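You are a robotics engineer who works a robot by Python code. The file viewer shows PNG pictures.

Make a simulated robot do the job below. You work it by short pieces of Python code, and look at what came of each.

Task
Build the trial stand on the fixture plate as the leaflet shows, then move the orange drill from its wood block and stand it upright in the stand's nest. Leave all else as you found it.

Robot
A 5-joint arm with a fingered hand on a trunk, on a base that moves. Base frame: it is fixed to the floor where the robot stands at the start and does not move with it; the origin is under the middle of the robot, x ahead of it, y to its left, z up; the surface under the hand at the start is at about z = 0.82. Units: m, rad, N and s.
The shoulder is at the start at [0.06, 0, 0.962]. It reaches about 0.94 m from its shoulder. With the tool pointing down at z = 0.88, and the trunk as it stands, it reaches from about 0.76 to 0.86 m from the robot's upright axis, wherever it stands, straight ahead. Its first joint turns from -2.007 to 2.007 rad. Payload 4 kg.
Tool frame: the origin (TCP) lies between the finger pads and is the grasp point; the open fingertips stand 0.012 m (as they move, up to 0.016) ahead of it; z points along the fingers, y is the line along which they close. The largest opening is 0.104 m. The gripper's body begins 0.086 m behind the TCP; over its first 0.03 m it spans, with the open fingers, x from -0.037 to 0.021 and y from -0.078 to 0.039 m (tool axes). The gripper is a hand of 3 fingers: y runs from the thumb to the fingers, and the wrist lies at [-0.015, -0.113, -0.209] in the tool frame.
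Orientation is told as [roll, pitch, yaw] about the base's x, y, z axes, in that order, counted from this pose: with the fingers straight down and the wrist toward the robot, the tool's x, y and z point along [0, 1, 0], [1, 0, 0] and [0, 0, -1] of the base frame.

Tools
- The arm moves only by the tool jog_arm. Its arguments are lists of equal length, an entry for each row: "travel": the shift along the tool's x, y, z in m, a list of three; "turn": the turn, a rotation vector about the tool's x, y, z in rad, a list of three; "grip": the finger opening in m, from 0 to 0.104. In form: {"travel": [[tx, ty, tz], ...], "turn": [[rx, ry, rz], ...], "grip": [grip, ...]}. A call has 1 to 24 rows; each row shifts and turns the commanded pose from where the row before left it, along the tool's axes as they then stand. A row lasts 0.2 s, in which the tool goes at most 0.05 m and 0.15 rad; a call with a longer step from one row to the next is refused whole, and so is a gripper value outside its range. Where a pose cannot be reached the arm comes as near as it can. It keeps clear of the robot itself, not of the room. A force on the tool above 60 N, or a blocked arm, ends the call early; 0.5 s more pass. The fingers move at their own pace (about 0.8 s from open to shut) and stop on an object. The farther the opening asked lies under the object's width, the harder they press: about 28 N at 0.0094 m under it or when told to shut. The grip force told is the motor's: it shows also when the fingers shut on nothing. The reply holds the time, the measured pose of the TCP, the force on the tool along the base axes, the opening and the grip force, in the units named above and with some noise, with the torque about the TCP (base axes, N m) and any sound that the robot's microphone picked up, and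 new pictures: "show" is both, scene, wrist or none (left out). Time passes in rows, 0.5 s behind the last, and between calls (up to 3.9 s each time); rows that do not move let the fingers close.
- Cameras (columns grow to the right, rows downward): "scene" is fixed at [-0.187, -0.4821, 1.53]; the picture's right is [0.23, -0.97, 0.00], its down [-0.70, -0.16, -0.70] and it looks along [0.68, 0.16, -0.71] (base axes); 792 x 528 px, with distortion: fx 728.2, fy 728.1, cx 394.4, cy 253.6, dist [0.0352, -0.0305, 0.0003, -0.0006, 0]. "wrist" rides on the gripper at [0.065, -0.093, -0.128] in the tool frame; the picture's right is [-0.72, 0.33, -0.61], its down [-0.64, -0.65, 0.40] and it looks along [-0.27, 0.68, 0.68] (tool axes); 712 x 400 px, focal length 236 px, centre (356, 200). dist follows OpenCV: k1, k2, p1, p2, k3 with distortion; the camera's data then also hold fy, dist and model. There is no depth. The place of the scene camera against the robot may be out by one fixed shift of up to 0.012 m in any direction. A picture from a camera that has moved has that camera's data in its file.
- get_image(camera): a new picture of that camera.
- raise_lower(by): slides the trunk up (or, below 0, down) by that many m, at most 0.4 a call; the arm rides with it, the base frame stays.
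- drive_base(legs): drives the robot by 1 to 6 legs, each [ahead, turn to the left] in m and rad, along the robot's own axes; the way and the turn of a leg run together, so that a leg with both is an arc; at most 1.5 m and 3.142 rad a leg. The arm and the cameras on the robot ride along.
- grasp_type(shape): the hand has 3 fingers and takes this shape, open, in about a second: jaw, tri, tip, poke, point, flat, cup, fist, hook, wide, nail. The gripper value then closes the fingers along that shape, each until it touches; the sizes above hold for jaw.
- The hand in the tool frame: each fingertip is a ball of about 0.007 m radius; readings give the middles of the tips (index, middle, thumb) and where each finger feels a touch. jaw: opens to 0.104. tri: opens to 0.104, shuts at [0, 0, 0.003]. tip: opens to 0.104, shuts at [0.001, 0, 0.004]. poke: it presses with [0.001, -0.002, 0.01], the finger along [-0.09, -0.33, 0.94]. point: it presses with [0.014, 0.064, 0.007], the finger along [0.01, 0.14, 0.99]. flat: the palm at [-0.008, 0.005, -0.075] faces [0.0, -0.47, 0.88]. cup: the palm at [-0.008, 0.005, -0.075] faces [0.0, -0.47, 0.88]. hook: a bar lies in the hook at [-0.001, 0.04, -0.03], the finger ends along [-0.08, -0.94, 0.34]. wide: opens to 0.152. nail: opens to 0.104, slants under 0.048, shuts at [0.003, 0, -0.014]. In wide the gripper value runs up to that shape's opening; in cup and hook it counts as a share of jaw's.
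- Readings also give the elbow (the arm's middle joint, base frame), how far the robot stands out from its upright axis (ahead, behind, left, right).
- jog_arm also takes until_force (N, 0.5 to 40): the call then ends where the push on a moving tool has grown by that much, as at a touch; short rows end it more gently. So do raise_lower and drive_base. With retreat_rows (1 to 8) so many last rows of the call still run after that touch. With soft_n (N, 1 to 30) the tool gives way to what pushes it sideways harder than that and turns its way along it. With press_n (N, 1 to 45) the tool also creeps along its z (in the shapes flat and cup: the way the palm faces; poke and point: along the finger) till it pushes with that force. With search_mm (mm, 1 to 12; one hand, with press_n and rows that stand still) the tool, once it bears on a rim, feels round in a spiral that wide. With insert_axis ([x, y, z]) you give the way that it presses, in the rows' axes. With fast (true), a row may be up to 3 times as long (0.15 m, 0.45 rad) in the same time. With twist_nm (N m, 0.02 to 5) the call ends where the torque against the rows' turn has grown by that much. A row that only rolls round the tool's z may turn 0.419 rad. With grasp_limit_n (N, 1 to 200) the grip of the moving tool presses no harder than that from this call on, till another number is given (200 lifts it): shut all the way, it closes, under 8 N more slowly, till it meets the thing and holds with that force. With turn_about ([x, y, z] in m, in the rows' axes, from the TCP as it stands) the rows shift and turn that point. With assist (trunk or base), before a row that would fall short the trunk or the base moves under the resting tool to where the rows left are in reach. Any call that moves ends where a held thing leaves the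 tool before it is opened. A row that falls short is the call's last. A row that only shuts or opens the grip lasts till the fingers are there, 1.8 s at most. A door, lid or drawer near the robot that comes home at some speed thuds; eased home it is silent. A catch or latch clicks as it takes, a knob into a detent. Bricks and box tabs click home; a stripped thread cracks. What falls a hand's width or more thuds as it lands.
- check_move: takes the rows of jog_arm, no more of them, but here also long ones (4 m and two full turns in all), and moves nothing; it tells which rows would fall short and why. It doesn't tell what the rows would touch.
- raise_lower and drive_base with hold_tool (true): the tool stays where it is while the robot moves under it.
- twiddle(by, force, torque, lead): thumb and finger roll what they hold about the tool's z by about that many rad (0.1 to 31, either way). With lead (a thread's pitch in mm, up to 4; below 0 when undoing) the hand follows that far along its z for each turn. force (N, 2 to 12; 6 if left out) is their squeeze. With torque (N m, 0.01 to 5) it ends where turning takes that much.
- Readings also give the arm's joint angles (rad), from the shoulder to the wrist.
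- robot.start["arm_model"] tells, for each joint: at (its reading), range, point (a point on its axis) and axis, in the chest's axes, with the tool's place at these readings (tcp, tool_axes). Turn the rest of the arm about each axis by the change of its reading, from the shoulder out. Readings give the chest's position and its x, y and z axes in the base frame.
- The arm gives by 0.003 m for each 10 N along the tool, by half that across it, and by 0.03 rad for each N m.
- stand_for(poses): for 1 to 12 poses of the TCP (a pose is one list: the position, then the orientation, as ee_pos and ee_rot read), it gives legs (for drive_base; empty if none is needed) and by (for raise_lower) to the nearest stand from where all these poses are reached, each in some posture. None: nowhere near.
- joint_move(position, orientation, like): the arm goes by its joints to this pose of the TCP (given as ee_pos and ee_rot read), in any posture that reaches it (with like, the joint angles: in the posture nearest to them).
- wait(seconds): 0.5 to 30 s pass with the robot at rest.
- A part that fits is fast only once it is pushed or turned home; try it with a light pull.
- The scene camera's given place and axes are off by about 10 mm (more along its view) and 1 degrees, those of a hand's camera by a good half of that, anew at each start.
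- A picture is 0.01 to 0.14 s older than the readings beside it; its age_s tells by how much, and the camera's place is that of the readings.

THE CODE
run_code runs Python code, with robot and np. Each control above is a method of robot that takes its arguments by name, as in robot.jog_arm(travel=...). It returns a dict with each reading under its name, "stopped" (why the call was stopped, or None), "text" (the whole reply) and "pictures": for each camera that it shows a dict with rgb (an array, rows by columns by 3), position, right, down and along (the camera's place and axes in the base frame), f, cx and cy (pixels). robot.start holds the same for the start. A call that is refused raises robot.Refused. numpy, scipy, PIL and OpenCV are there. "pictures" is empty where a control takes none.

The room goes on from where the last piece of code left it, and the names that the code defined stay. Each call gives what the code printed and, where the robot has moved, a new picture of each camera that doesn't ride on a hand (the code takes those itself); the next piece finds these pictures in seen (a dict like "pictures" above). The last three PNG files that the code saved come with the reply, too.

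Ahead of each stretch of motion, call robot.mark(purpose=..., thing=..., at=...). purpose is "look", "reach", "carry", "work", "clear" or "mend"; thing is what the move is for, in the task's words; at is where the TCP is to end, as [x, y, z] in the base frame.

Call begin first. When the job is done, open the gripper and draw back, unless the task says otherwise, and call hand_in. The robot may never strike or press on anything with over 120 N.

Request:
begin()

```text
The code runs in /workdir/runs/start0.
time_s: 0.0
ee_pos: [0.5644, 0.0089, 0.9536]
ee_rot: [-0.006, 0.0, -0.004]
wrist_force: [-0.3, -0.3, 0.6]
ft_torque: [0.0, 0.01, -0.01]
gripper_width: 0.1036
grip_force: 0.0
shape: jaw
fingertips: [[0.0064, 0.0586, 0.003], [-0.0108, 0.0587, 0.004], [-0.0002, -0.0589, 0.0018]]
joint angles: [0.012, 0.07, 0.0, 1.995, 0.0, 0.431, -0.01]
elbow: [0.1202, -0.0004, 1.2977]
trunk travel left (down, up): [-0.475, 0.515]
robot x, y, heading: [0.0044, 0.0032, -0.005]
stands out: [0.64, 0.286, 0.326, 0.326]
chest position: [0.0001, 0.0001, 0.9625]
chest axes: [[1.0, 0.0, 0.0], [0.0, 1.0, -0.0001], [0.0, 0.0001, 1.0]]
at 0 s; pictures: scene
```

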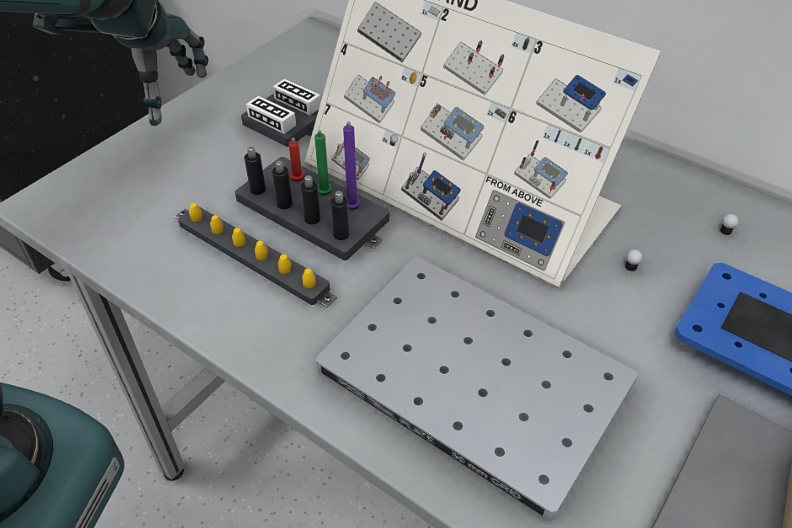

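```python
import numpy as np, cv2
from PIL import Image
s=robot.start
for k,v in s.items():
    if k not in('pictures',): print(k, v)
for c in ['scene','wrist']:
    r=robot.get_image(camera=c)
    print({k:v for k,v in r.items() if k!='pictures'})
    p=r['pictures'][c]
    print({k:v for k,v in p.items() if k!='rgb'})
    Image.fromarray(p['rgb']).resize((p['rgb'].shape[1]*2,p['rgb'].shape[0]*2),Image.LANCZOS).save(c+'0.png')
```

```text
stopped None
text time_s: 0.0
ee_pos: [0.5644, 0.0089, 0.9536]
ee_rot: [-0.006, 0.0, -0.004]
wrist_force: [-0.3, -0.3, 0.6]
ft_torque: [0.0, 0.01, -0.01]
gripper_width: 0.1036
grip_force: 0.0
shape: jaw
fingertips: [[0.0064, 0.0586, 0.003], [-0.0108, 0.0587, 0.004], [-0.0002, -0.0589, 0.0018]]
joint angles: [0.012, 0.07, 0.0, 1.995, 0.0, 0.431, -0.01]
elbow: [0.1202, -0.0004, 1.2977]
trunk travel left (down, up): [-0.475, 0.515]
robot x, y, heading: [0.0044, 0.0032, -0.005]
stands out: [0.64, 0.286, 0.326, 0.326]
chest position: [0.0001, 0.0001, 0.9625]
chest axes: [[1.0, 0.0, 0.0], [0.0, 1.0, -0.0001], [0.0, 0.0001, 1.0]]
time_s 0.0
ee_pos [0.5644, 0.0089, 0.9536]
ee_rot [-0.006, 0.0, -0.004]
wrist_force [-0.3, -0.3, 0.6]
ft_torque [0.0, 0.01, -0.01]
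gripper_width 0.1036
grip_force 0.0
shape jaw
fingertips [[0.0064, 0.0586, 0.003], [-0.0108, 0.0587, 0.004], [-0.0002, -0.0589, 0.0018]]
joint angles [0.012, 0.07, 0.0, 1.995, 0.0, 0.431, -0.01]
elbow [0.1202, -0.0004, 1.2977]
trunk travel left (down, up) [-0.475, 0.515]
robot x, y, heading [0.0044, 0.0032, -0.005]
stands out [0.64, 0.286, 0.326, 0.326]
chest position [0.0001, 0.0001, 0.9625]
chest axes [[1.0, 0.0, 0.0], [0.0, 1.0, -0.0001], [0.0, 0.0001, 1.0]]
arm_model {'at': [0.01204, 0.06929, 0.0, 1.99474, 0.0, 0.43179, -0.00995], 'range': [[-1.95477, 1.95477], [-0.31416, 2.70526], [0.0, 0.0], [0.03491, 2.56563], [0.0, 0.0], [-2.00713, 2.00713], [-3.00197, 3.00197]], 'point': [[0.06, -0.0001, -0.0999], [0.06, -0.0001, 0.0001], [0.067, -0.0002, 0.1016], [0.1207, -0.0008, 0.336], [0.2384, -0.0023, 0.3152], [0.4508, -0.0048, 0.201], [0.4929, -0.0053, 0.1451]], 'axis': [[0.0, 0.0001, -1.0], [0.0121, 0.9999, 0.0001], [0.0, 0.0, 0.0], [0.0121, 0.9999, 0.0001], [0.0, 0.0, 0.0], [0.0121, 0.9999, 0.0001], [0.6018, -0.0072, -0.7986]], 'slides': [False, False, False, False, False, False, False], 'tcp': [0.5643, 0.0086, -0.0083], 'tool_axes': [[0.0042, 1.0, -0.0059], [1.0, -0.0042, 0.0], [0.0, -0.0059, -1.0]]}
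{'stopped': None, 'text': 'taken', 'taken': ''}
{'position': array([-0.187 , -0.4821,  1.53  ]), 'right': array([ 0.2255, -0.9743,  0.    ]), 'down': array([-0.6957, -0.161 , -0.7001]), 'along': array([ 0.682 ,  0.1578, -0.7141]), 'f': 728.2, 'cx': 394.4, 'cy': 253.6, 'fy': 728.1, 'dist': array([ 0.0352, -0.0305,  0.0003, -0.0006,  0.    ]), 'model': 'radial', 'age_s': 0.042}
{'stopped': None, 'text': 'taken', 'taken': ''}
{'position': array([0.4705, 0.0745, 1.0833]), 'right': array([ 0.3208, -0.7172,  0.6188]), 'down': array([-0.6567, -0.6392, -0.4003]), 'along': array([ 0.6825, -0.2779, -0.676 ]), 'f': 236.3, 'cx': 356.0, 'cy': 200.0, 'age_s': 0.046}
at 0 s; pictures: scene0.png, wrist0.png
```

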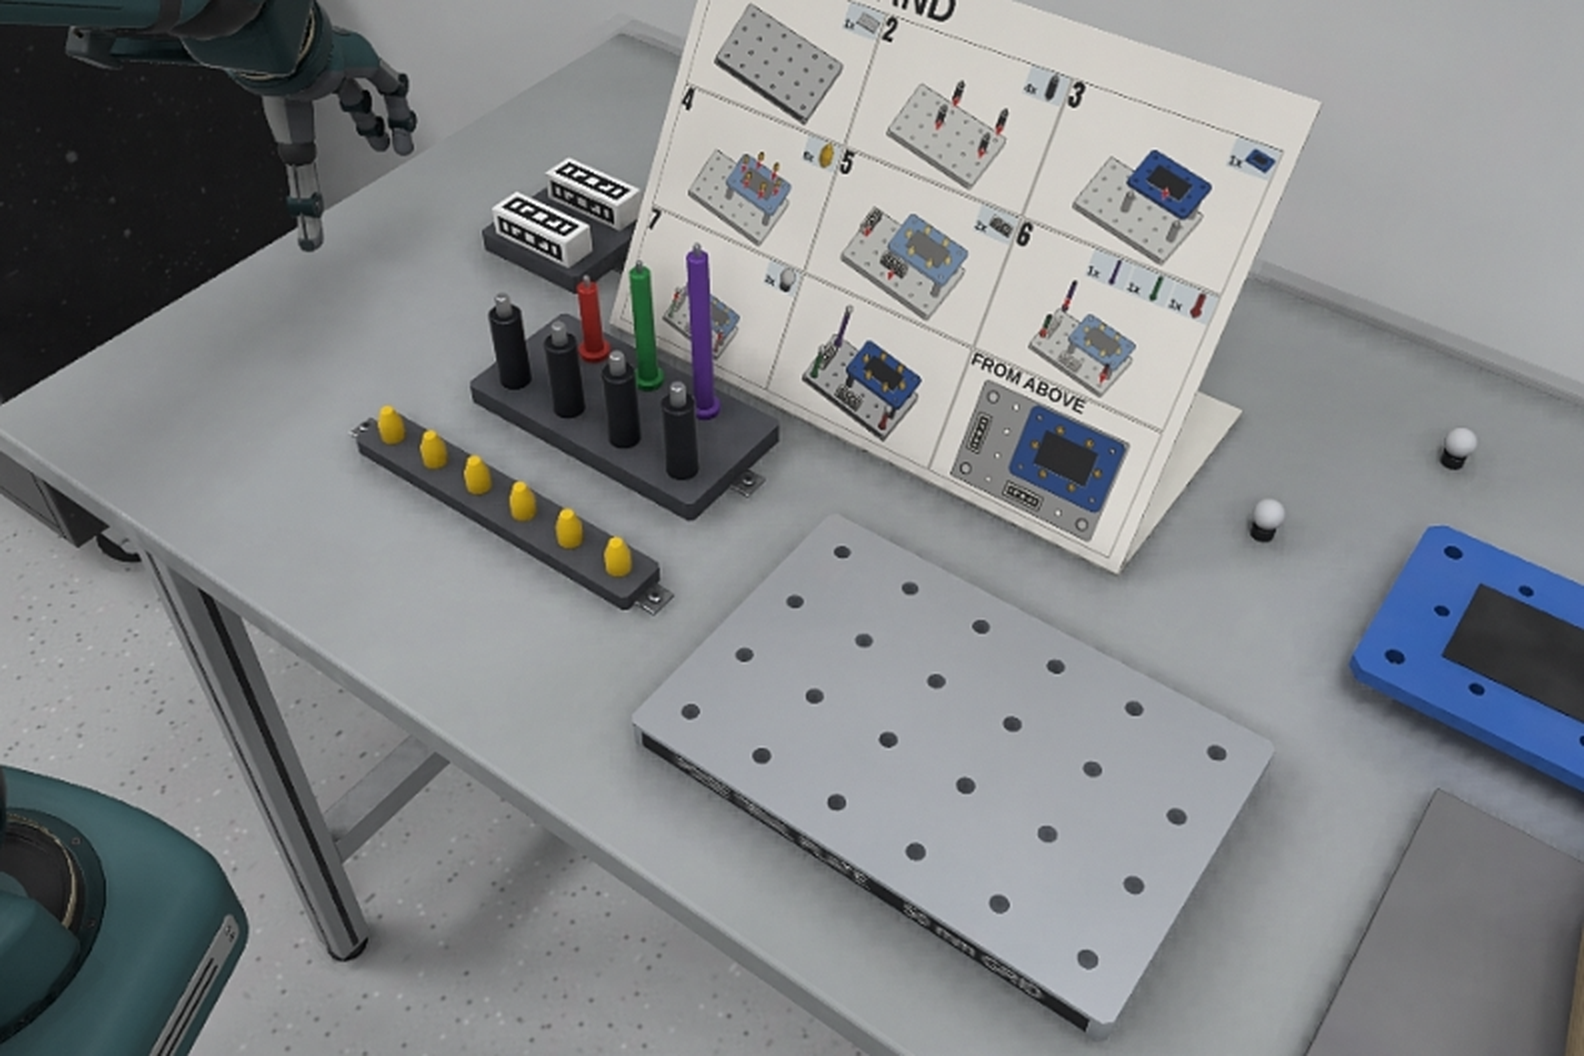

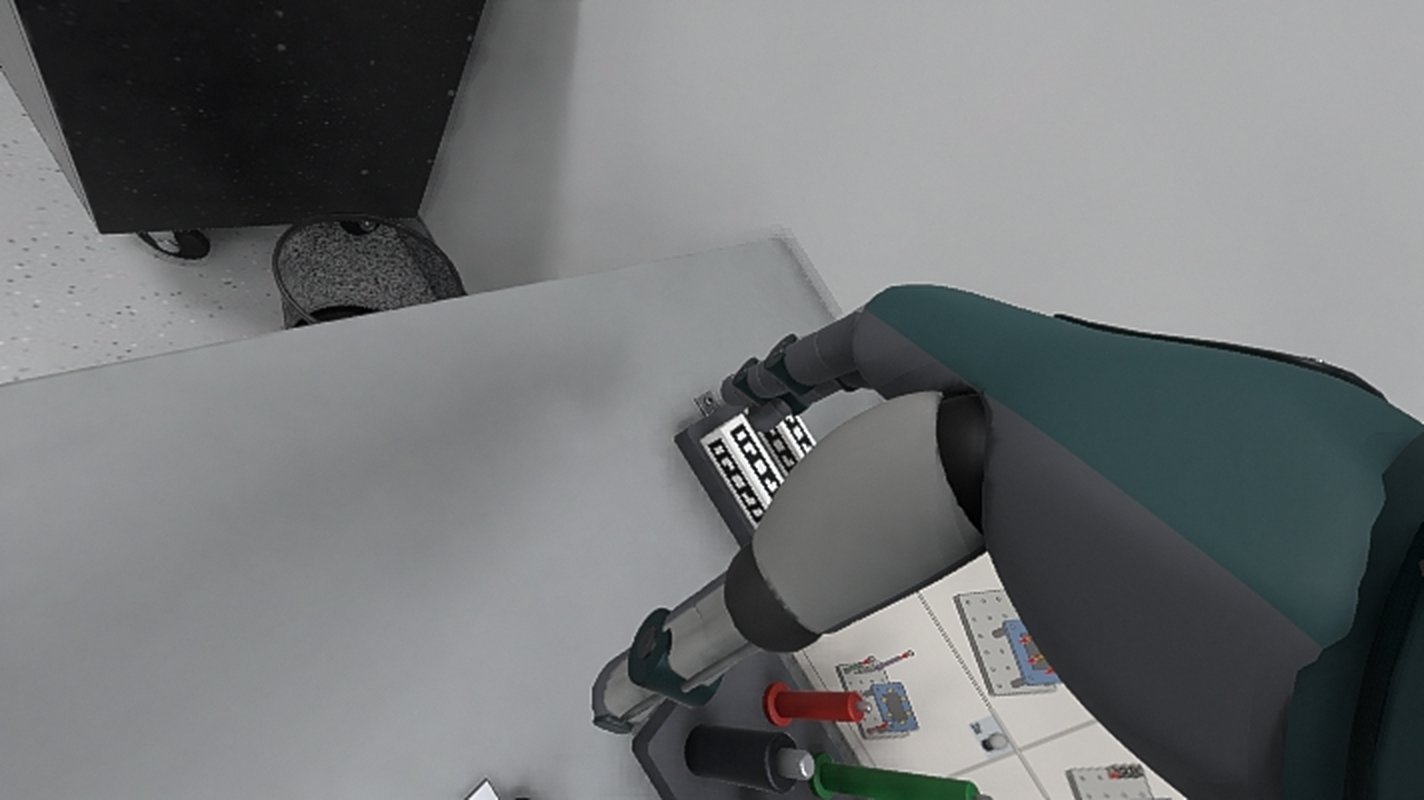

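```python
def grab(c,n=1):
    ims=[];p=None
    for i in range(n):
        p=robot.get_image(camera=c)['pictures'][c]; ims.append(p['rgb'].astype(np.float32))
    p=dict(p); p['rgb']=np.clip(np.mean(ims,0),0,255); return p
def crop(p,x0,y0,x1,y1,k,name,interp=cv2.INTER_LANCZOS4):
    im=p['rgb'][y0:y1,x0:x1].astype(np.float32)
    im=cv2.resize(im,None,fx=k,fy=k,interpolation=interp)
    Image.fromarray(np.clip(im,0,255).astype(np.uint8)).save(name)
S0=grab('scene',12)
crop(S0,330,0,500,130,8,'a.png')
crop(S0,490,30,660,210,7,'b.png')
crop(S0,390,140,580,285,7,'c.png')
```

```text
at 0 s; pictures: a.png, b.png, c.png
```

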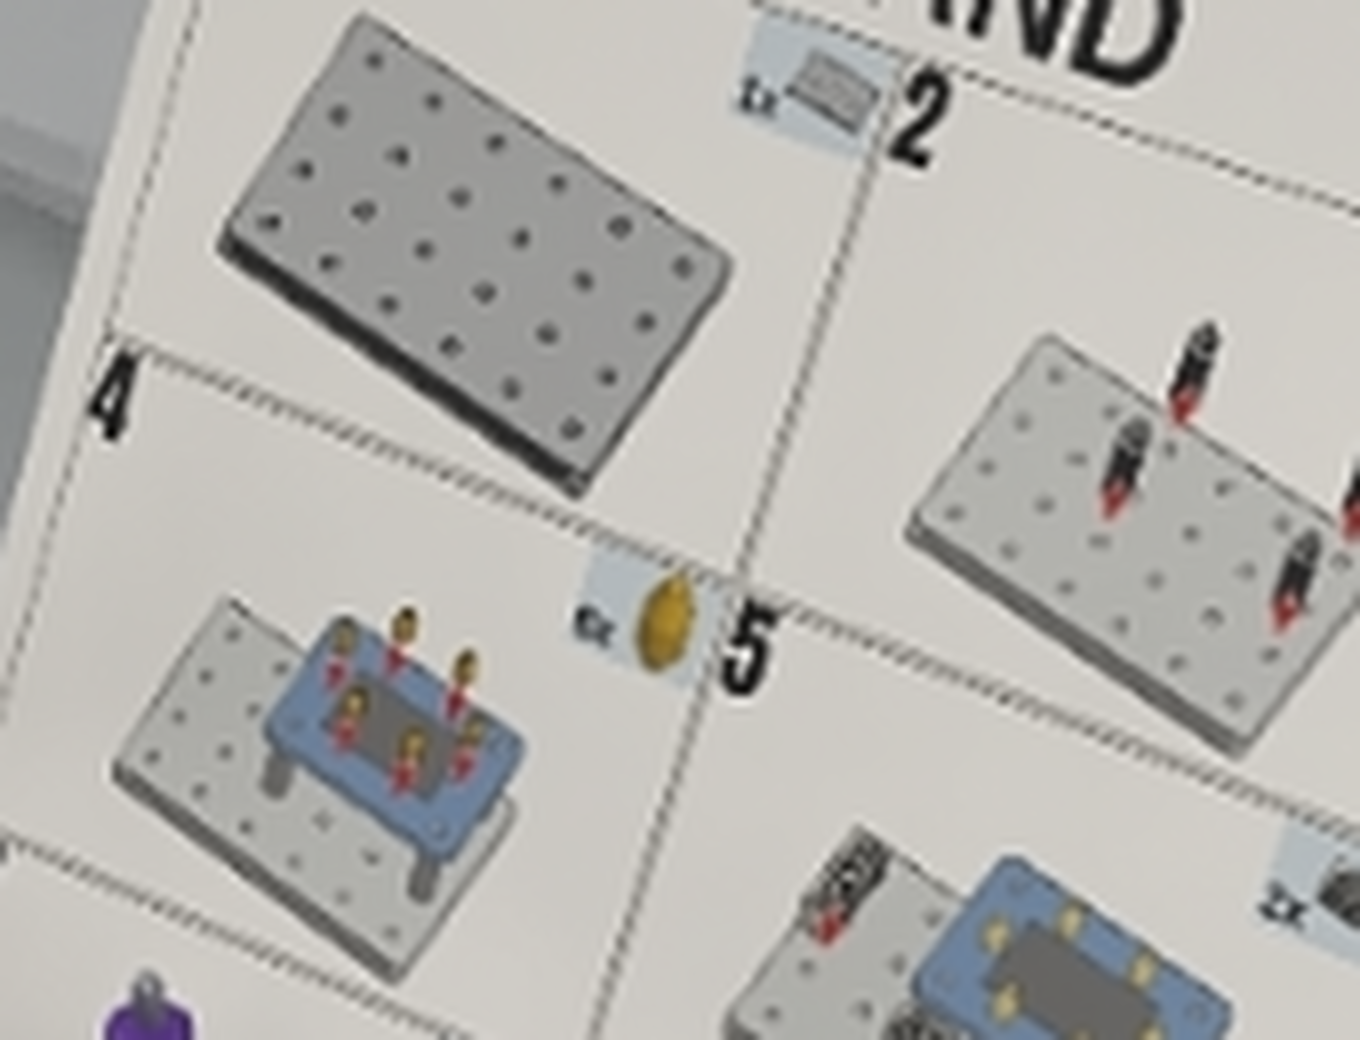

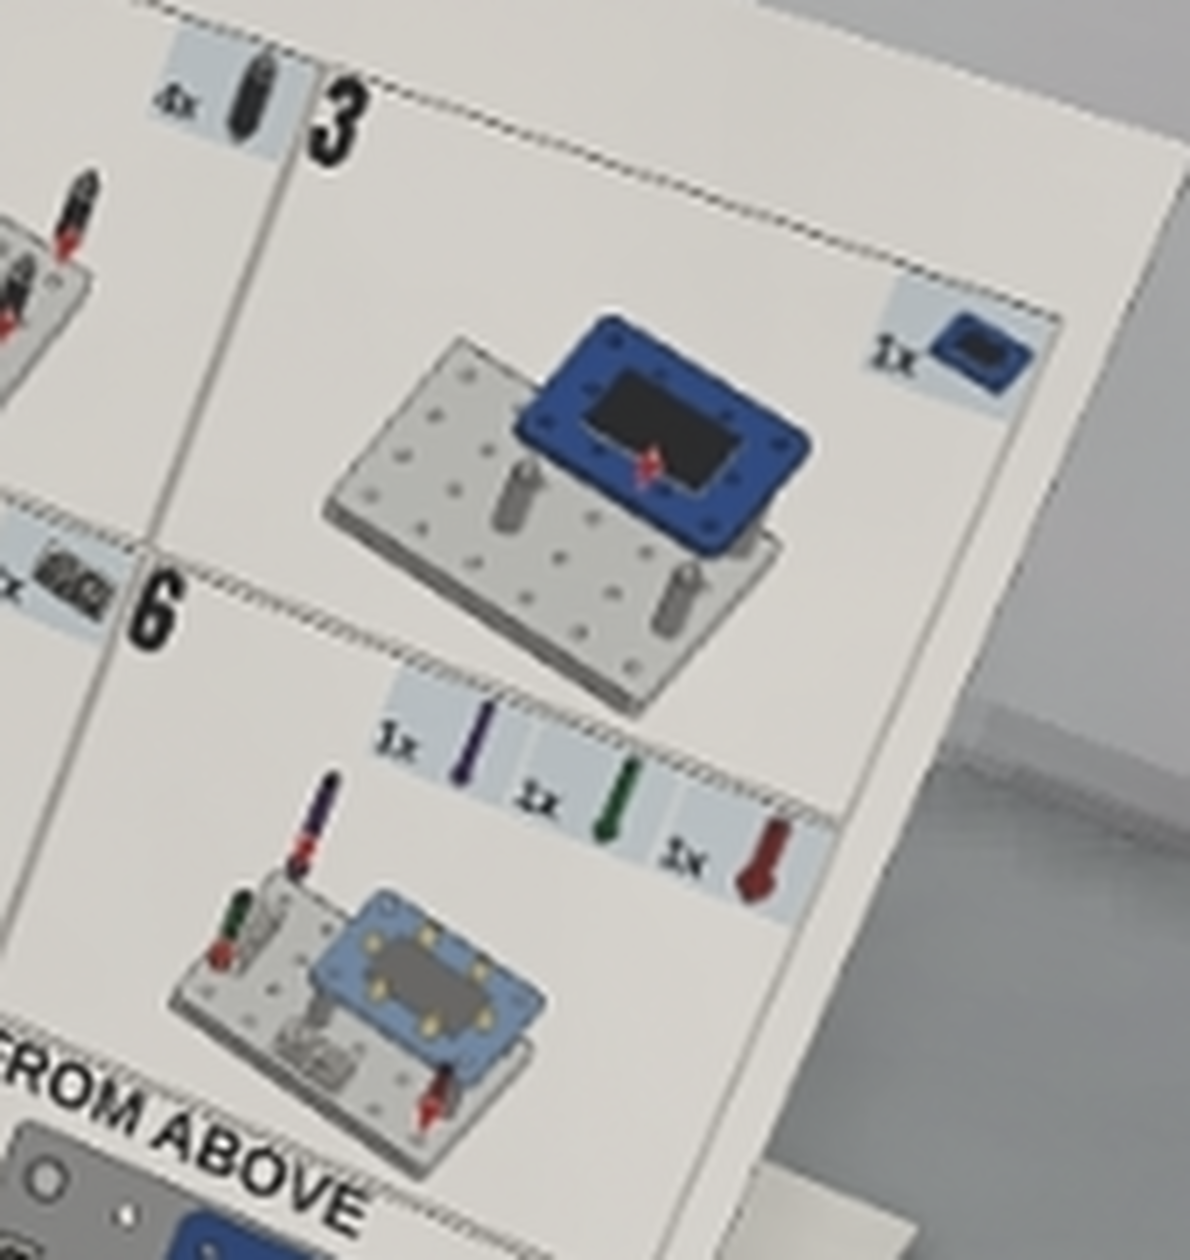

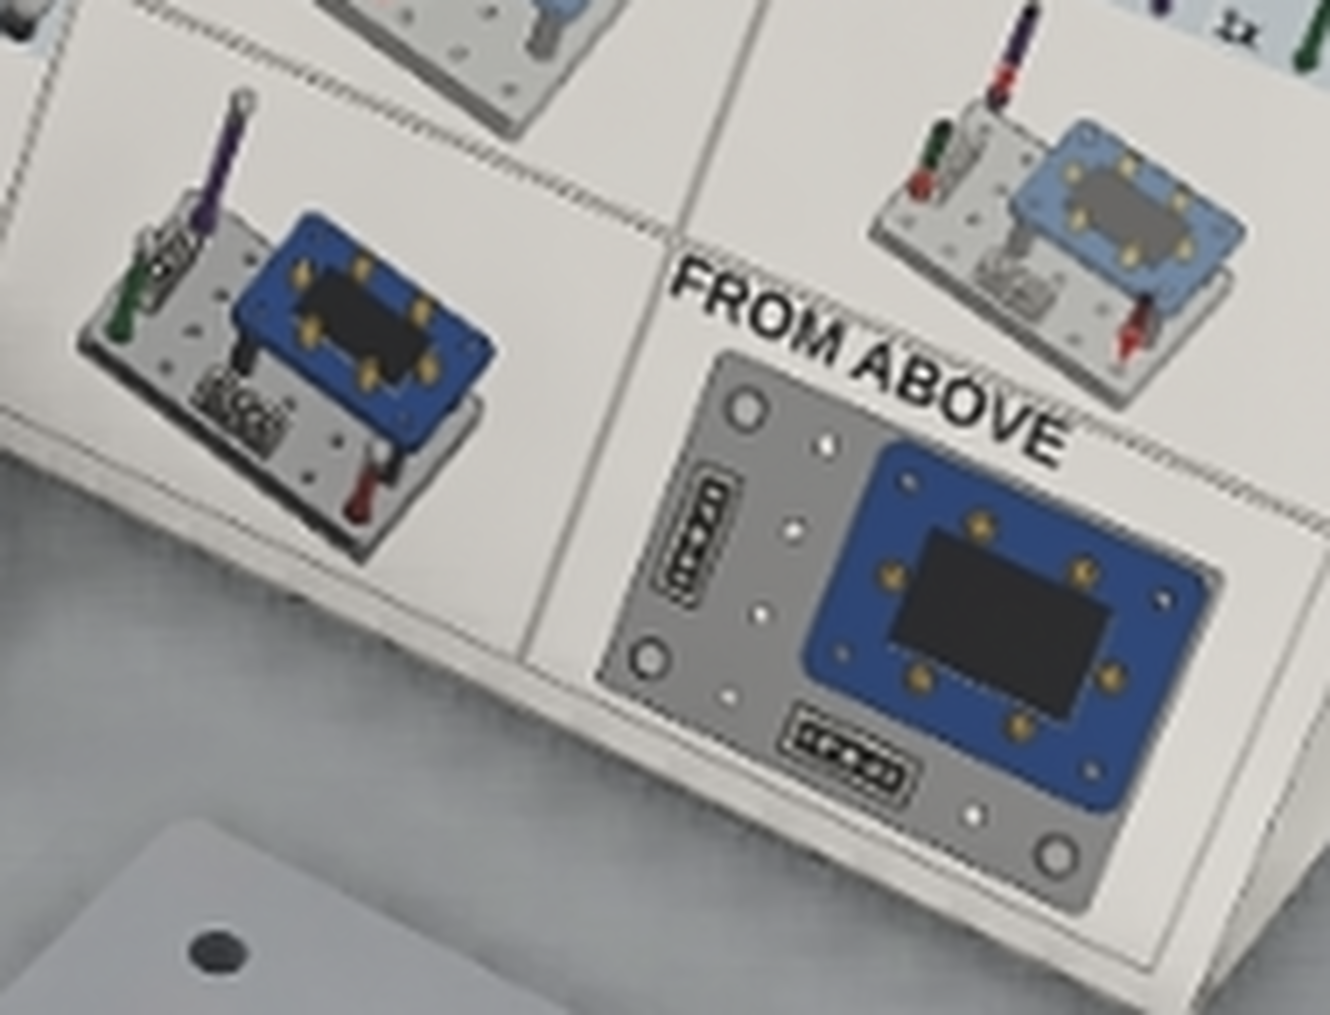

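```python
crop(S0,300,90,520,200,6,'a.png')
crop(S0,165,70,400,315,5,'b.png')
crop(S0,600,190,792,528,4,'c.png')
```

```text
at 0 s; pictures: a.png, b.png, c.png
```

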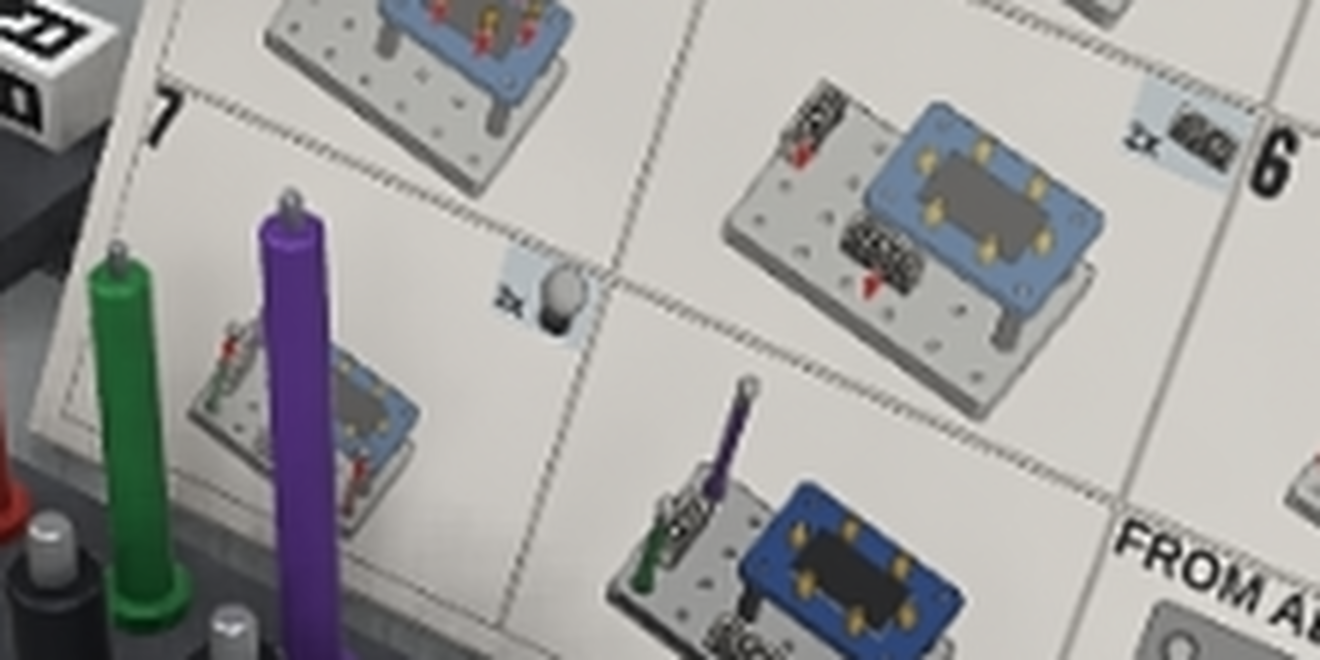

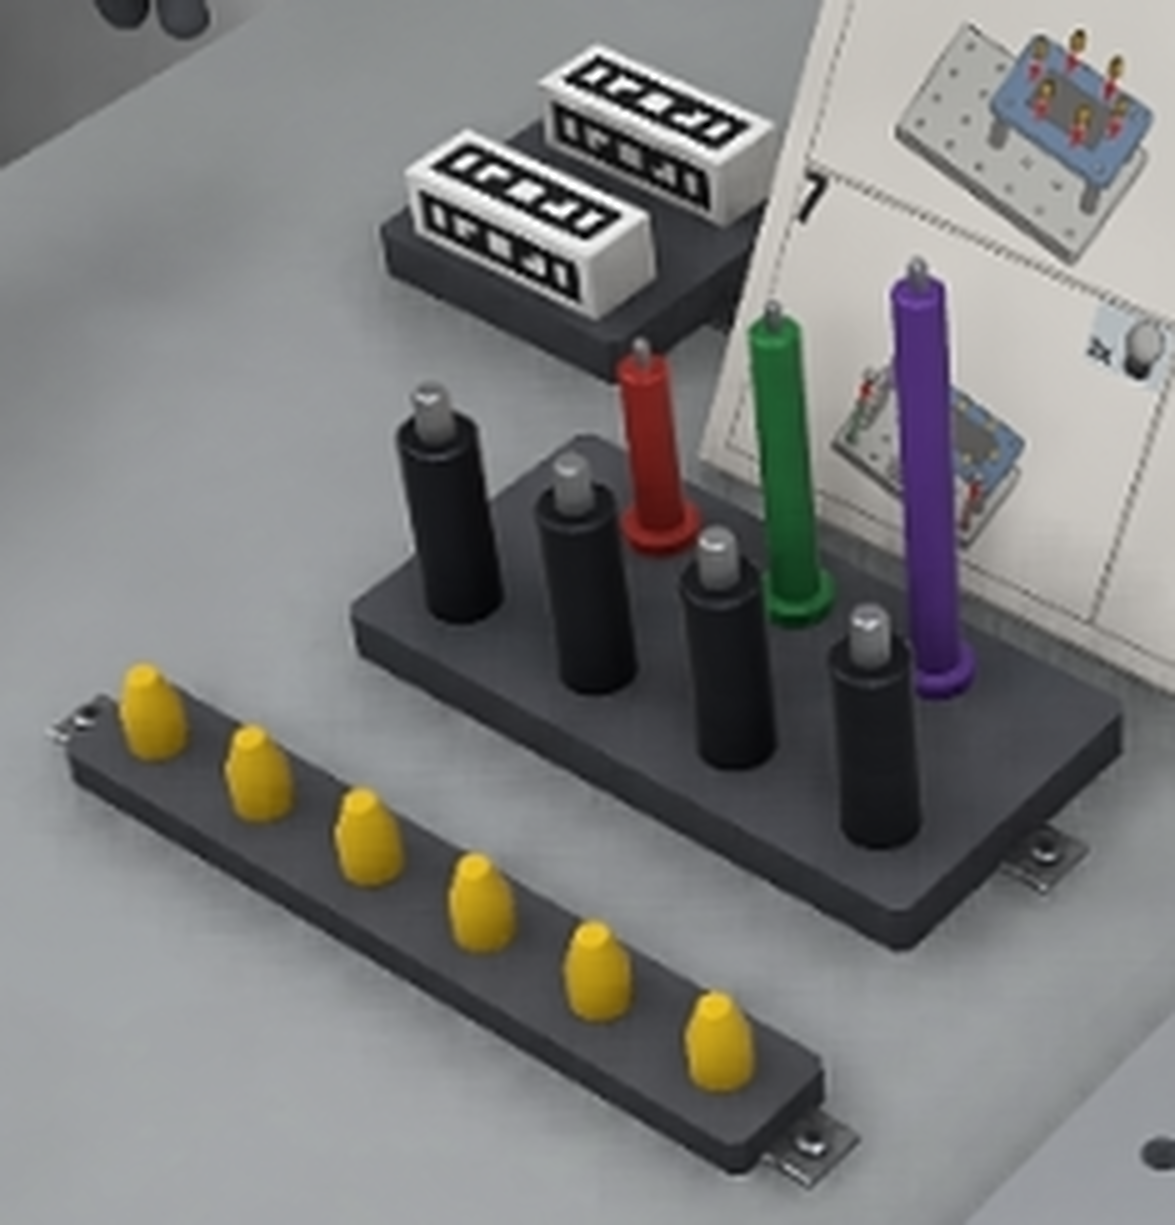

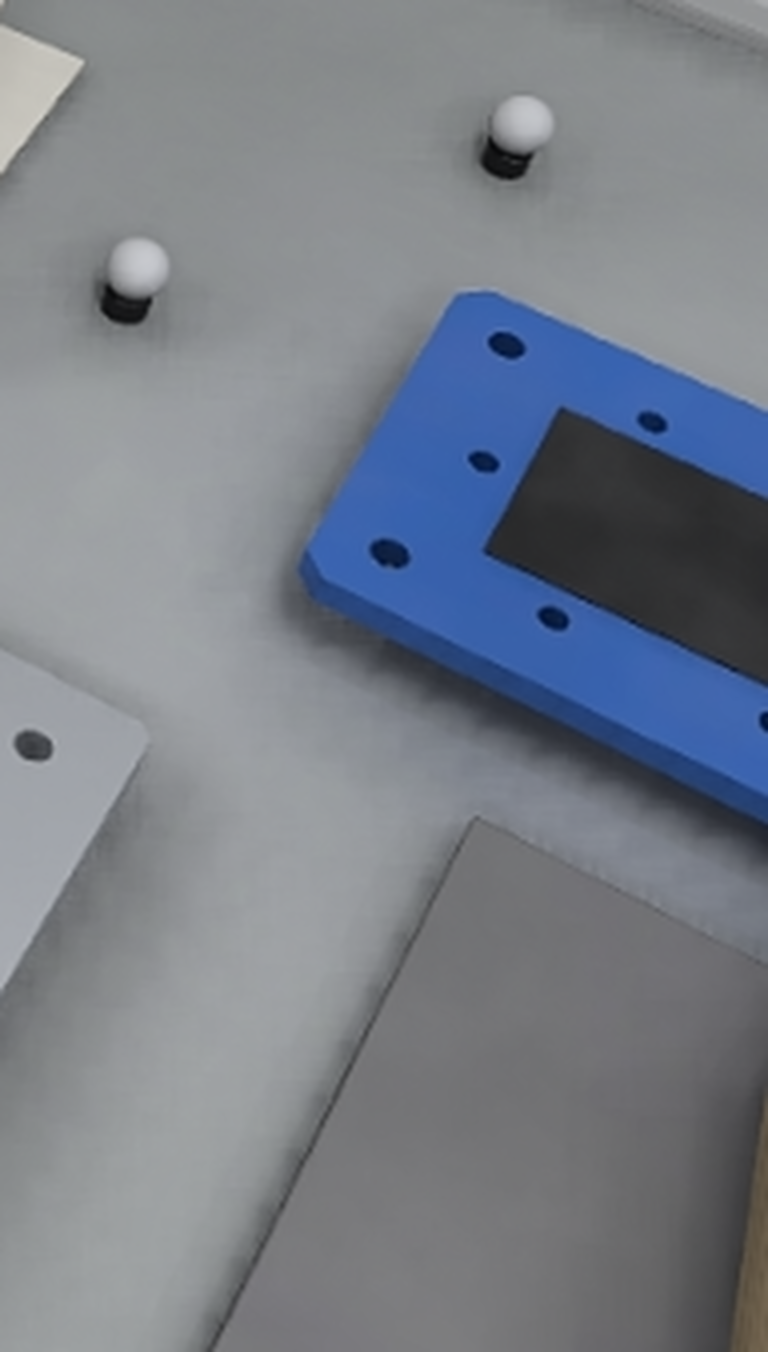

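```python
def camR(p): return np.array([p['right'],p['down'],p['along']],float)
def Kd(p):
    K=np.array([[p['f'],0,p['cx']],[0,p.get('fy',p['f']),p['cy']],[0,0,1.]]); d=np.array(p.get('dist',np.zeros(5)),float); return K,d
def ray(p,uv):
    K,d=Kd(p); n=cv2.undistortPoints(np.array(uv,float).reshape(-1,1,2),K,d).reshape(-1,2)
    v=np.c_[n,np.ones(len(n))]@camR(p); return v/np.linalg.norm(v,axis=1)[:,None]
def onz(p,uv,z):
    v=ray(p,uv); o=np.array(p['position']); t=(z-o[2])/v[:,2]; r=o+v*t[:,None]
    return r[0] if np.ndim(uv)==1 else r
def proj(p,X):
    K,d=Kd(p); X=np.array(X,float); one=X.ndim==1; Xc=(X.reshape(-1,3)-p['position'])@camR(p).T
    uv=cv2.projectPoints(Xc,np.zeros(3),np.zeros(3),K,d)[0].reshape(-1,2); return uv[0] if one else uv
np.set_printoptions(precision=4,suppress=True,linewidth=150)
g=S0['rgb'].mean(2)
def blob(g,uv,r=8,dark=True):
    u,v=int(round(uv[0])),int(round(uv[1])); w=g[v-r:v+r+1,u-r:u+r+1].copy()
    bg=np.median(np.r_[w[0],w[-1],w[:,0],w[:,-1]]); w=(bg-w) if dark else (w-bg)
    m=np.percentile(w,93); w=np.clip(w/m,0,1); w=np.clip((w-0.15)/0.55,0,1)
    yy,xx=np.mgrid[-r:r+1,-r:r+1]; return np.array([u+(w*xx).sum()/w.sum(),v+(w*yy).sum()/w.sum()]),w.sum()
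H2=np.array([[(690,711),(761,756),(836,802),(915,851),(999,903),(1087,958)],
[(744,655),(814,696),(888,740),(965,785),(1047,833),(1133,885)],
[(795,601),(864,640),(936,681),(1012,724),(1092,769),(1177,816)],
[(842,552),(910,588),(981,626),(1056,666),(1134,709),(1217,753)]],float)/2-0.25
Huv=np.array([[blob(g,h)[0] for h in row] for row in H2])
print([round(blob(g,h)[1],1) for h in H2.reshape(-1,2)])
for z in (0.82,0.84):
    P=onz(S0,Huv.reshape(-1,2),z).reshape(4,6,3)
    print(z,P[0,0],P[0,5],P[3,0],P[3,5],np.linalg.norm(np.diff(P,axis=1),axis=2).mean(),np.linalg.norm(np.diff(P,axis=0),axis=2).mean())
obj=np.array([[(i*.05,j*.05,0) for i in range(6)] for j in range(4)]).reshape(-1,3)
K,d=Kd(S0)
ok,rv,tv=cv2.solvePnP(obj,Huv.reshape(-1,2),K,d)
Rm=cv2.Rodrigues(rv)[0]
print(np.abs(cv2.projectPoints(obj,rv,tv,K,d)[0].reshape(-1,2)-Huv.reshape(-1,2)).max())
print(camR(S0).T@Rm, camR(S0).T@tv.ravel()+S0['position'])
for n,uv,z in [('post1',(257,189),.835),('post4',(341,234),.835),('red',(297,176),.835),('purple',(353,205),.835),('y1',(196,218),.835),('y6',(309,284),.835),('m1',(270,107),.86),('m2',(296,90),.86),('b1',(632,267),.82),('b2',(727,231),.82),('blueh1',(726,276),.85),('blueh2',(697,328),.85),('edge',(0,218),.82),('edge',(450,524),.82),('corner',(315,12),.82),('back',(790,205),.82),('leafL',(306,163),.82),('leafR',(559,286),.82),('leafRb',(621,206),.82),('mat',(719,395),.82),('mat',(655,527),.82)]:
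    print(n,onz(S0,uv,z))
```

```text
[np.float32(56.5), np.float32(60.6), np.float32(61.7), np.float32(71.3), np.float32(76.5), np.float32(81.8), np.float32(50.3), np.float32(54.7), np.float32(58.7), np.float32(64.4), np.float32(67.1), np.float32(74.5), np.float32(45.1), np.float32(49.5), np.float32(53.4), np.float32(57.4), np.float32(59.2), np.float32(65.9), np.float32(40.7), np.float32(43.0), np.float32(49.2), np.float32(51.1), np.float32(53.8), np.float32(58.8)]
0.82 [ 0.3111 -0.3058  0.82  ] [ 0.2049 -0.5511  0.82  ] [ 0.4591 -0.3683  0.82  ] [ 0.3522 -0.6135  0.82  ] 0.053486693439536895 0.053425932008636705
0.84 [ 0.297  -0.3108  0.84  ] [ 0.1938 -0.5492  0.84  ] [ 0.4409 -0.3715  0.84  ] [ 0.337  -0.6098  0.84  ] 0.05198002601870486 0.0519209761774075
0.1031923892925306
[[-0.391   0.9203 -0.0085]
 [-0.9203 -0.3911 -0.0099]
 [-0.0125  0.004   1.    ]] [ 0.2795 -0.317   0.865 ]
post1 [ 0.5603 -0.1031  0.835 ]
post4 [ 0.4969 -0.2486  0.835 ]
red [ 0.6019 -0.1506  0.835 ]
purple [ 0.5582 -0.2489  0.835 ]
y1 [ 0.4822 -0.0423  0.835 ]
y6 [ 0.3988 -0.2341  0.835 ]
m1 [ 0.7282 -0.066   0.86  ]
m2 [ 0.7842 -0.091   0.86  ]
b1 [ 0.5383 -0.6405  0.82  ]
b2 [ 0.6394 -0.7691  0.82  ]
blueh1 [ 0.5184 -0.7488  0.85  ]
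blueh2 [ 0.4231 -0.7086  0.85  ]
edge [0.4339 0.237  0.82  ]
edge [ 0.1356 -0.4645  0.82  ]
corner [ 1.1186 -0.0161  0.82  ]
back [ 0.7168 -0.862   0.82  ]
leafL [ 0.6521 -0.147   0.82  ]
leafR [ 0.4818 -0.5481  0.82  ]
leafRb [ 0.6599 -0.6245  0.82  ]
mat [ 0.3545 -0.7372  0.82  ]
mat [ 0.1791 -0.6631  0.82  ]
at 0 s; pictures: none, as the robot has not moved
```

```python
crop(S0,305,340,600,528,5,'a.png')
# rectified front face
Rp=camR(S0).T@Rm; tp=camR(S0).T@tv.ravel()+S0['position']
def warp(p,o,ax,ay,w,h,res,name=None):
    xs=np.arange(0,w,res); ys=np.arange(0,h,res); X,Y=np.meshgrid(xs,ys)
    P=np.array(o)+X[...,None]*np.array(ax)+Y[...,None]*np.array(ay)
    uv=proj(p,P.reshape(-1,3)).reshape(*X.shape,2).astype(np.float32)
    im=cv2.remap(p['rgb'].astype(np.float32),uv[...,0],uv[...,1],cv2.INTER_CUBIC)
    im=np.clip(im,0,255).astype(np.uint8)
    if name: Image.fromarray(im).save(name)
    return im
_=warp(S0,tp+Rp@[-.04,-.022,.01],Rp[:,0],-Rp[:,2],.33,.06,.00025,'b.png')
_=warp(S0,tp+Rp@[-.45,.45,0],Rp[:,0],-Rp[:,1],1.0,.6,.0007,'c.png')
```

```text
at 0 s; pictures: a.png, b.png, c.png
```

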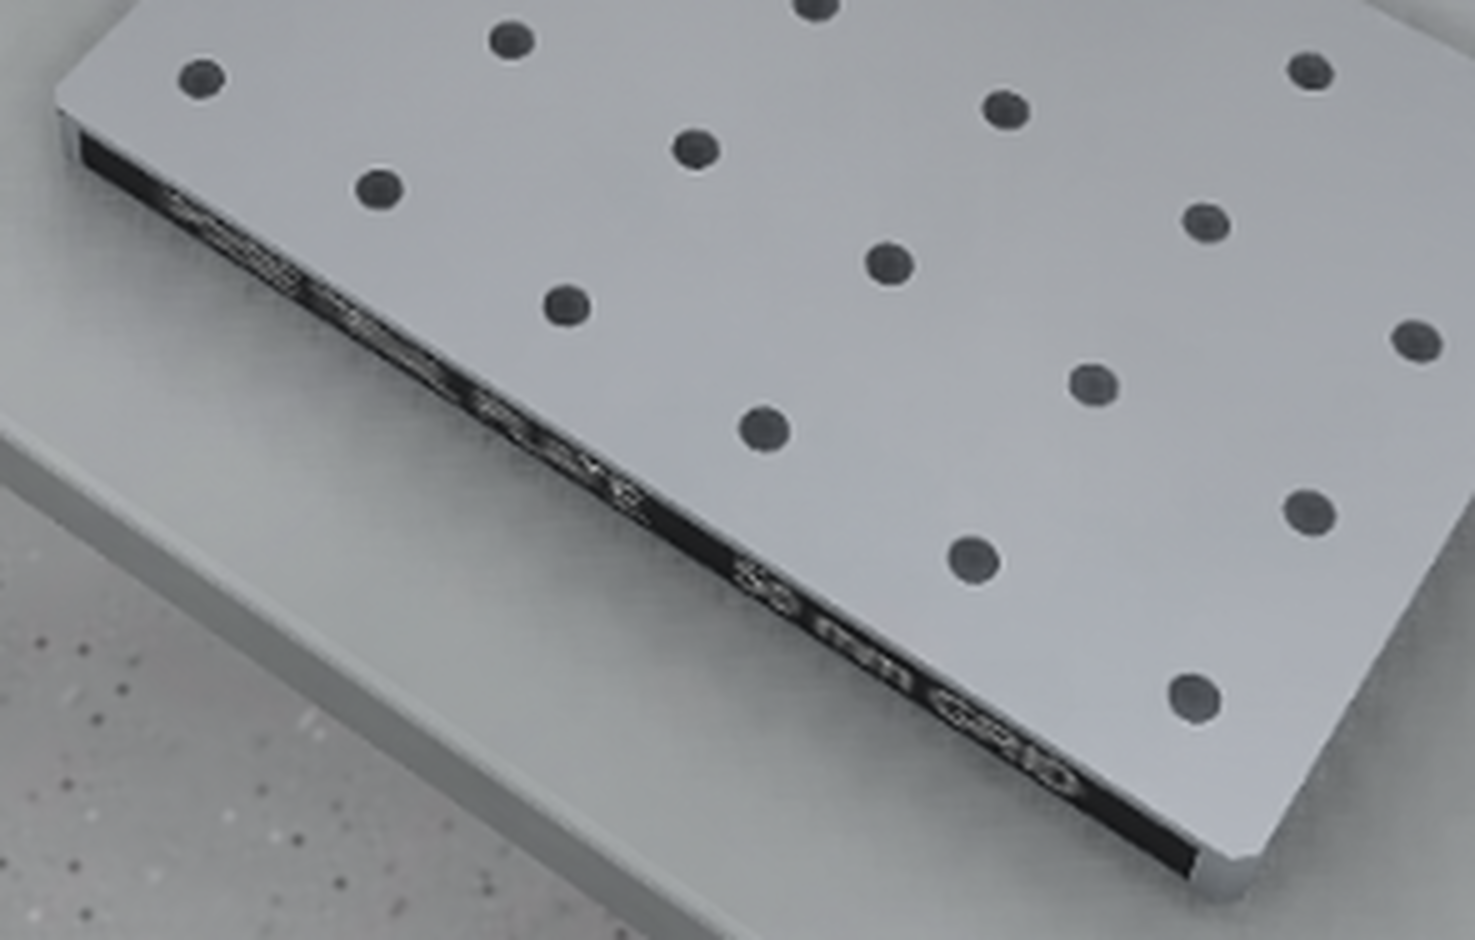

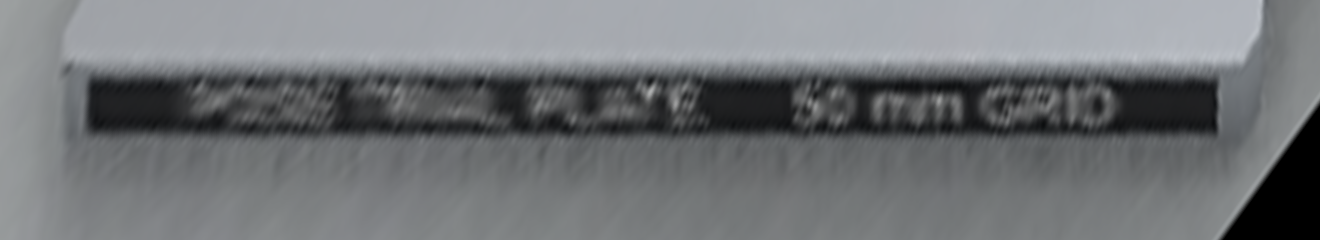

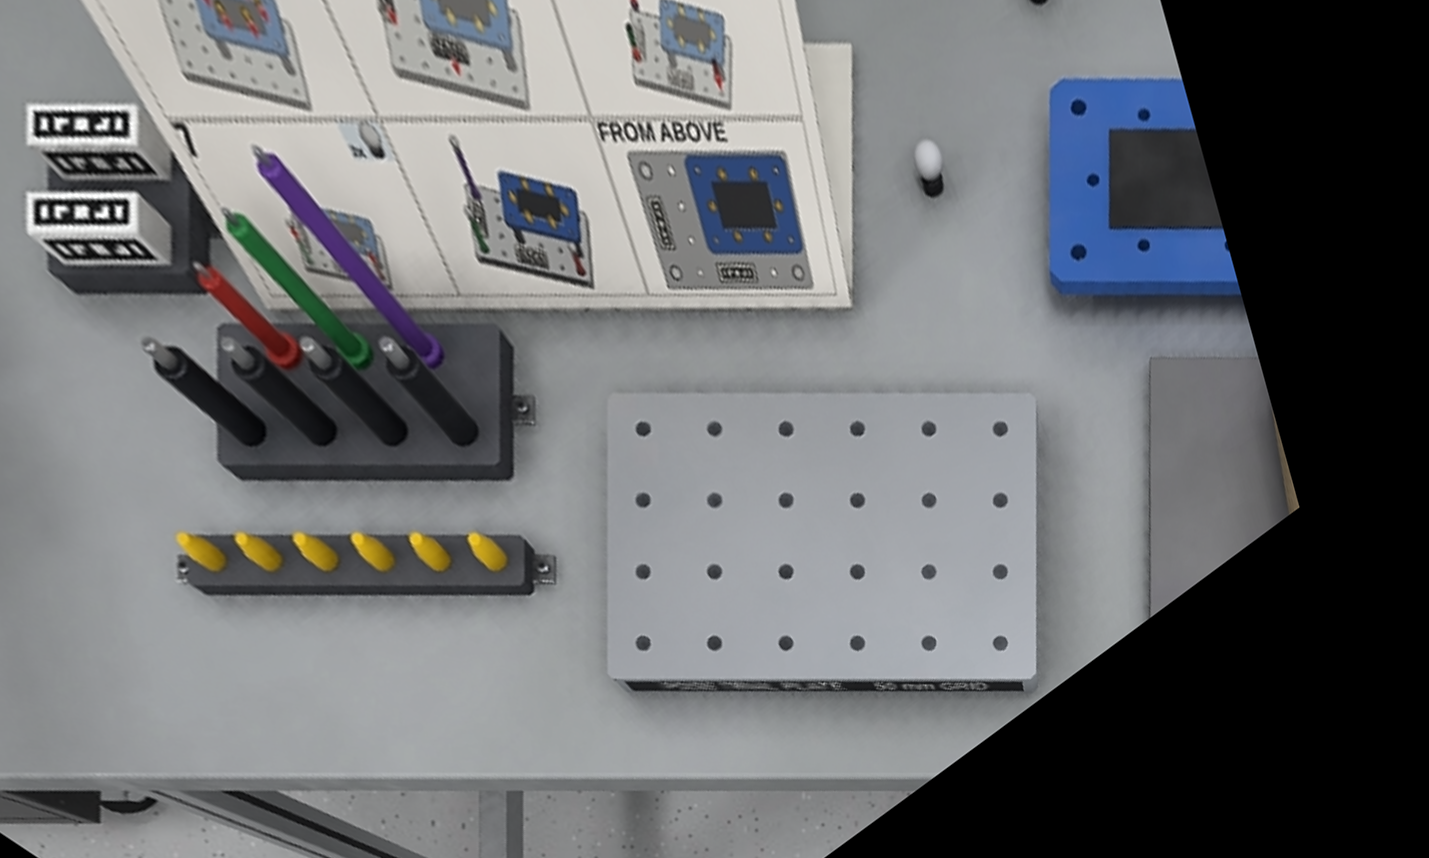

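```python
from scipy.spatial.transform import Rotation as Rot
from scipy.optimize import least_squares
R0=np.array([[0,1,0],[1,0,0],[0,0,-1.]]).T
def rpy2R(r): return Rot.from_euler('xyz',r).as_matrix()@R0
def R2rpy(R): return Rot.from_matrix(R@R0.T).as_euler('xyz')
am=s['arm_model']
def fk(q,chest=(0,0,0.9625),Rc=np.eye(3),full=False):
    R=np.eye(3);t=np.zeros(3);pts=[]
    for i in range(7):
        a=np.array(am['axis'][i]);p=np.array(am['point'][i])
        pts.append(np.array(chest)+Rc@(R@p+t))
        if np.linalg.norm(a)<.5: continue
        Ri=Rot.from_rotvec(a/np.linalg.norm(a)*(q[i]-am['at'][i])).as_matrix()
        t=t+R@(p-Ri@p);R=R@Ri
    P=np.array(chest)+Rc@(R@np.array(am['tcp'])+t); RR=Rc@R@np.array(am['tool_axes']).T
    return (P,RR,pts) if full else (P,RR)
Rt=np.array(am['tool_axes']).T
print('roll axis in tool',Rt.T@np.array(am['axis'][6]),'pt',Rt.T@(np.array(am['point'][6])-am['tcp']),'wrist',Rt.T@(np.array(am['point'][5])-am['tcp']))
W0=grab('wrist',10)
crop(W0,280,150,600,400,4,'a.png')
crop(S0,20,0,230,140,6,'b.png')
print(robot.stand_for(poses=[[0.5,-0.2,0.9,0,0,-0.43]])['text'])
r=robot.check_move(travel=[[0,0,0.07],[0,-0.1,0],[0,-0.05,0],[0,-0.05,0],[0,0.4,0],[0,.1,0]],turn=[[0,0,0]]*6,grip=[.05]*6);print(r['text'])
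```

```text
roll axis in tool [0.     0.6018 0.7986] pt [-0.0151 -0.0713 -0.1533] wrist [-0.0151 -0.1134 -0.2092]
legs: [[0.0, -0.262]]
by: 0.0
would fall short: row 4, 6 (row 4: joint 3 at its end (1 is at the shoulder); short by 0.047 m and 0.0 rad; the last pose is in reach with the trunk moved by 0.05 m; with assist the robot looks for a place from which the rows are in reach)
fingertips at the last pose, as now bent (base frame): [[0.922, 0.013, 0.881], [0.923, -0.004, 0.88], [0.805, 0.007, 0.882]]
at 0 s; pictures: scene, a.png, b.png
```

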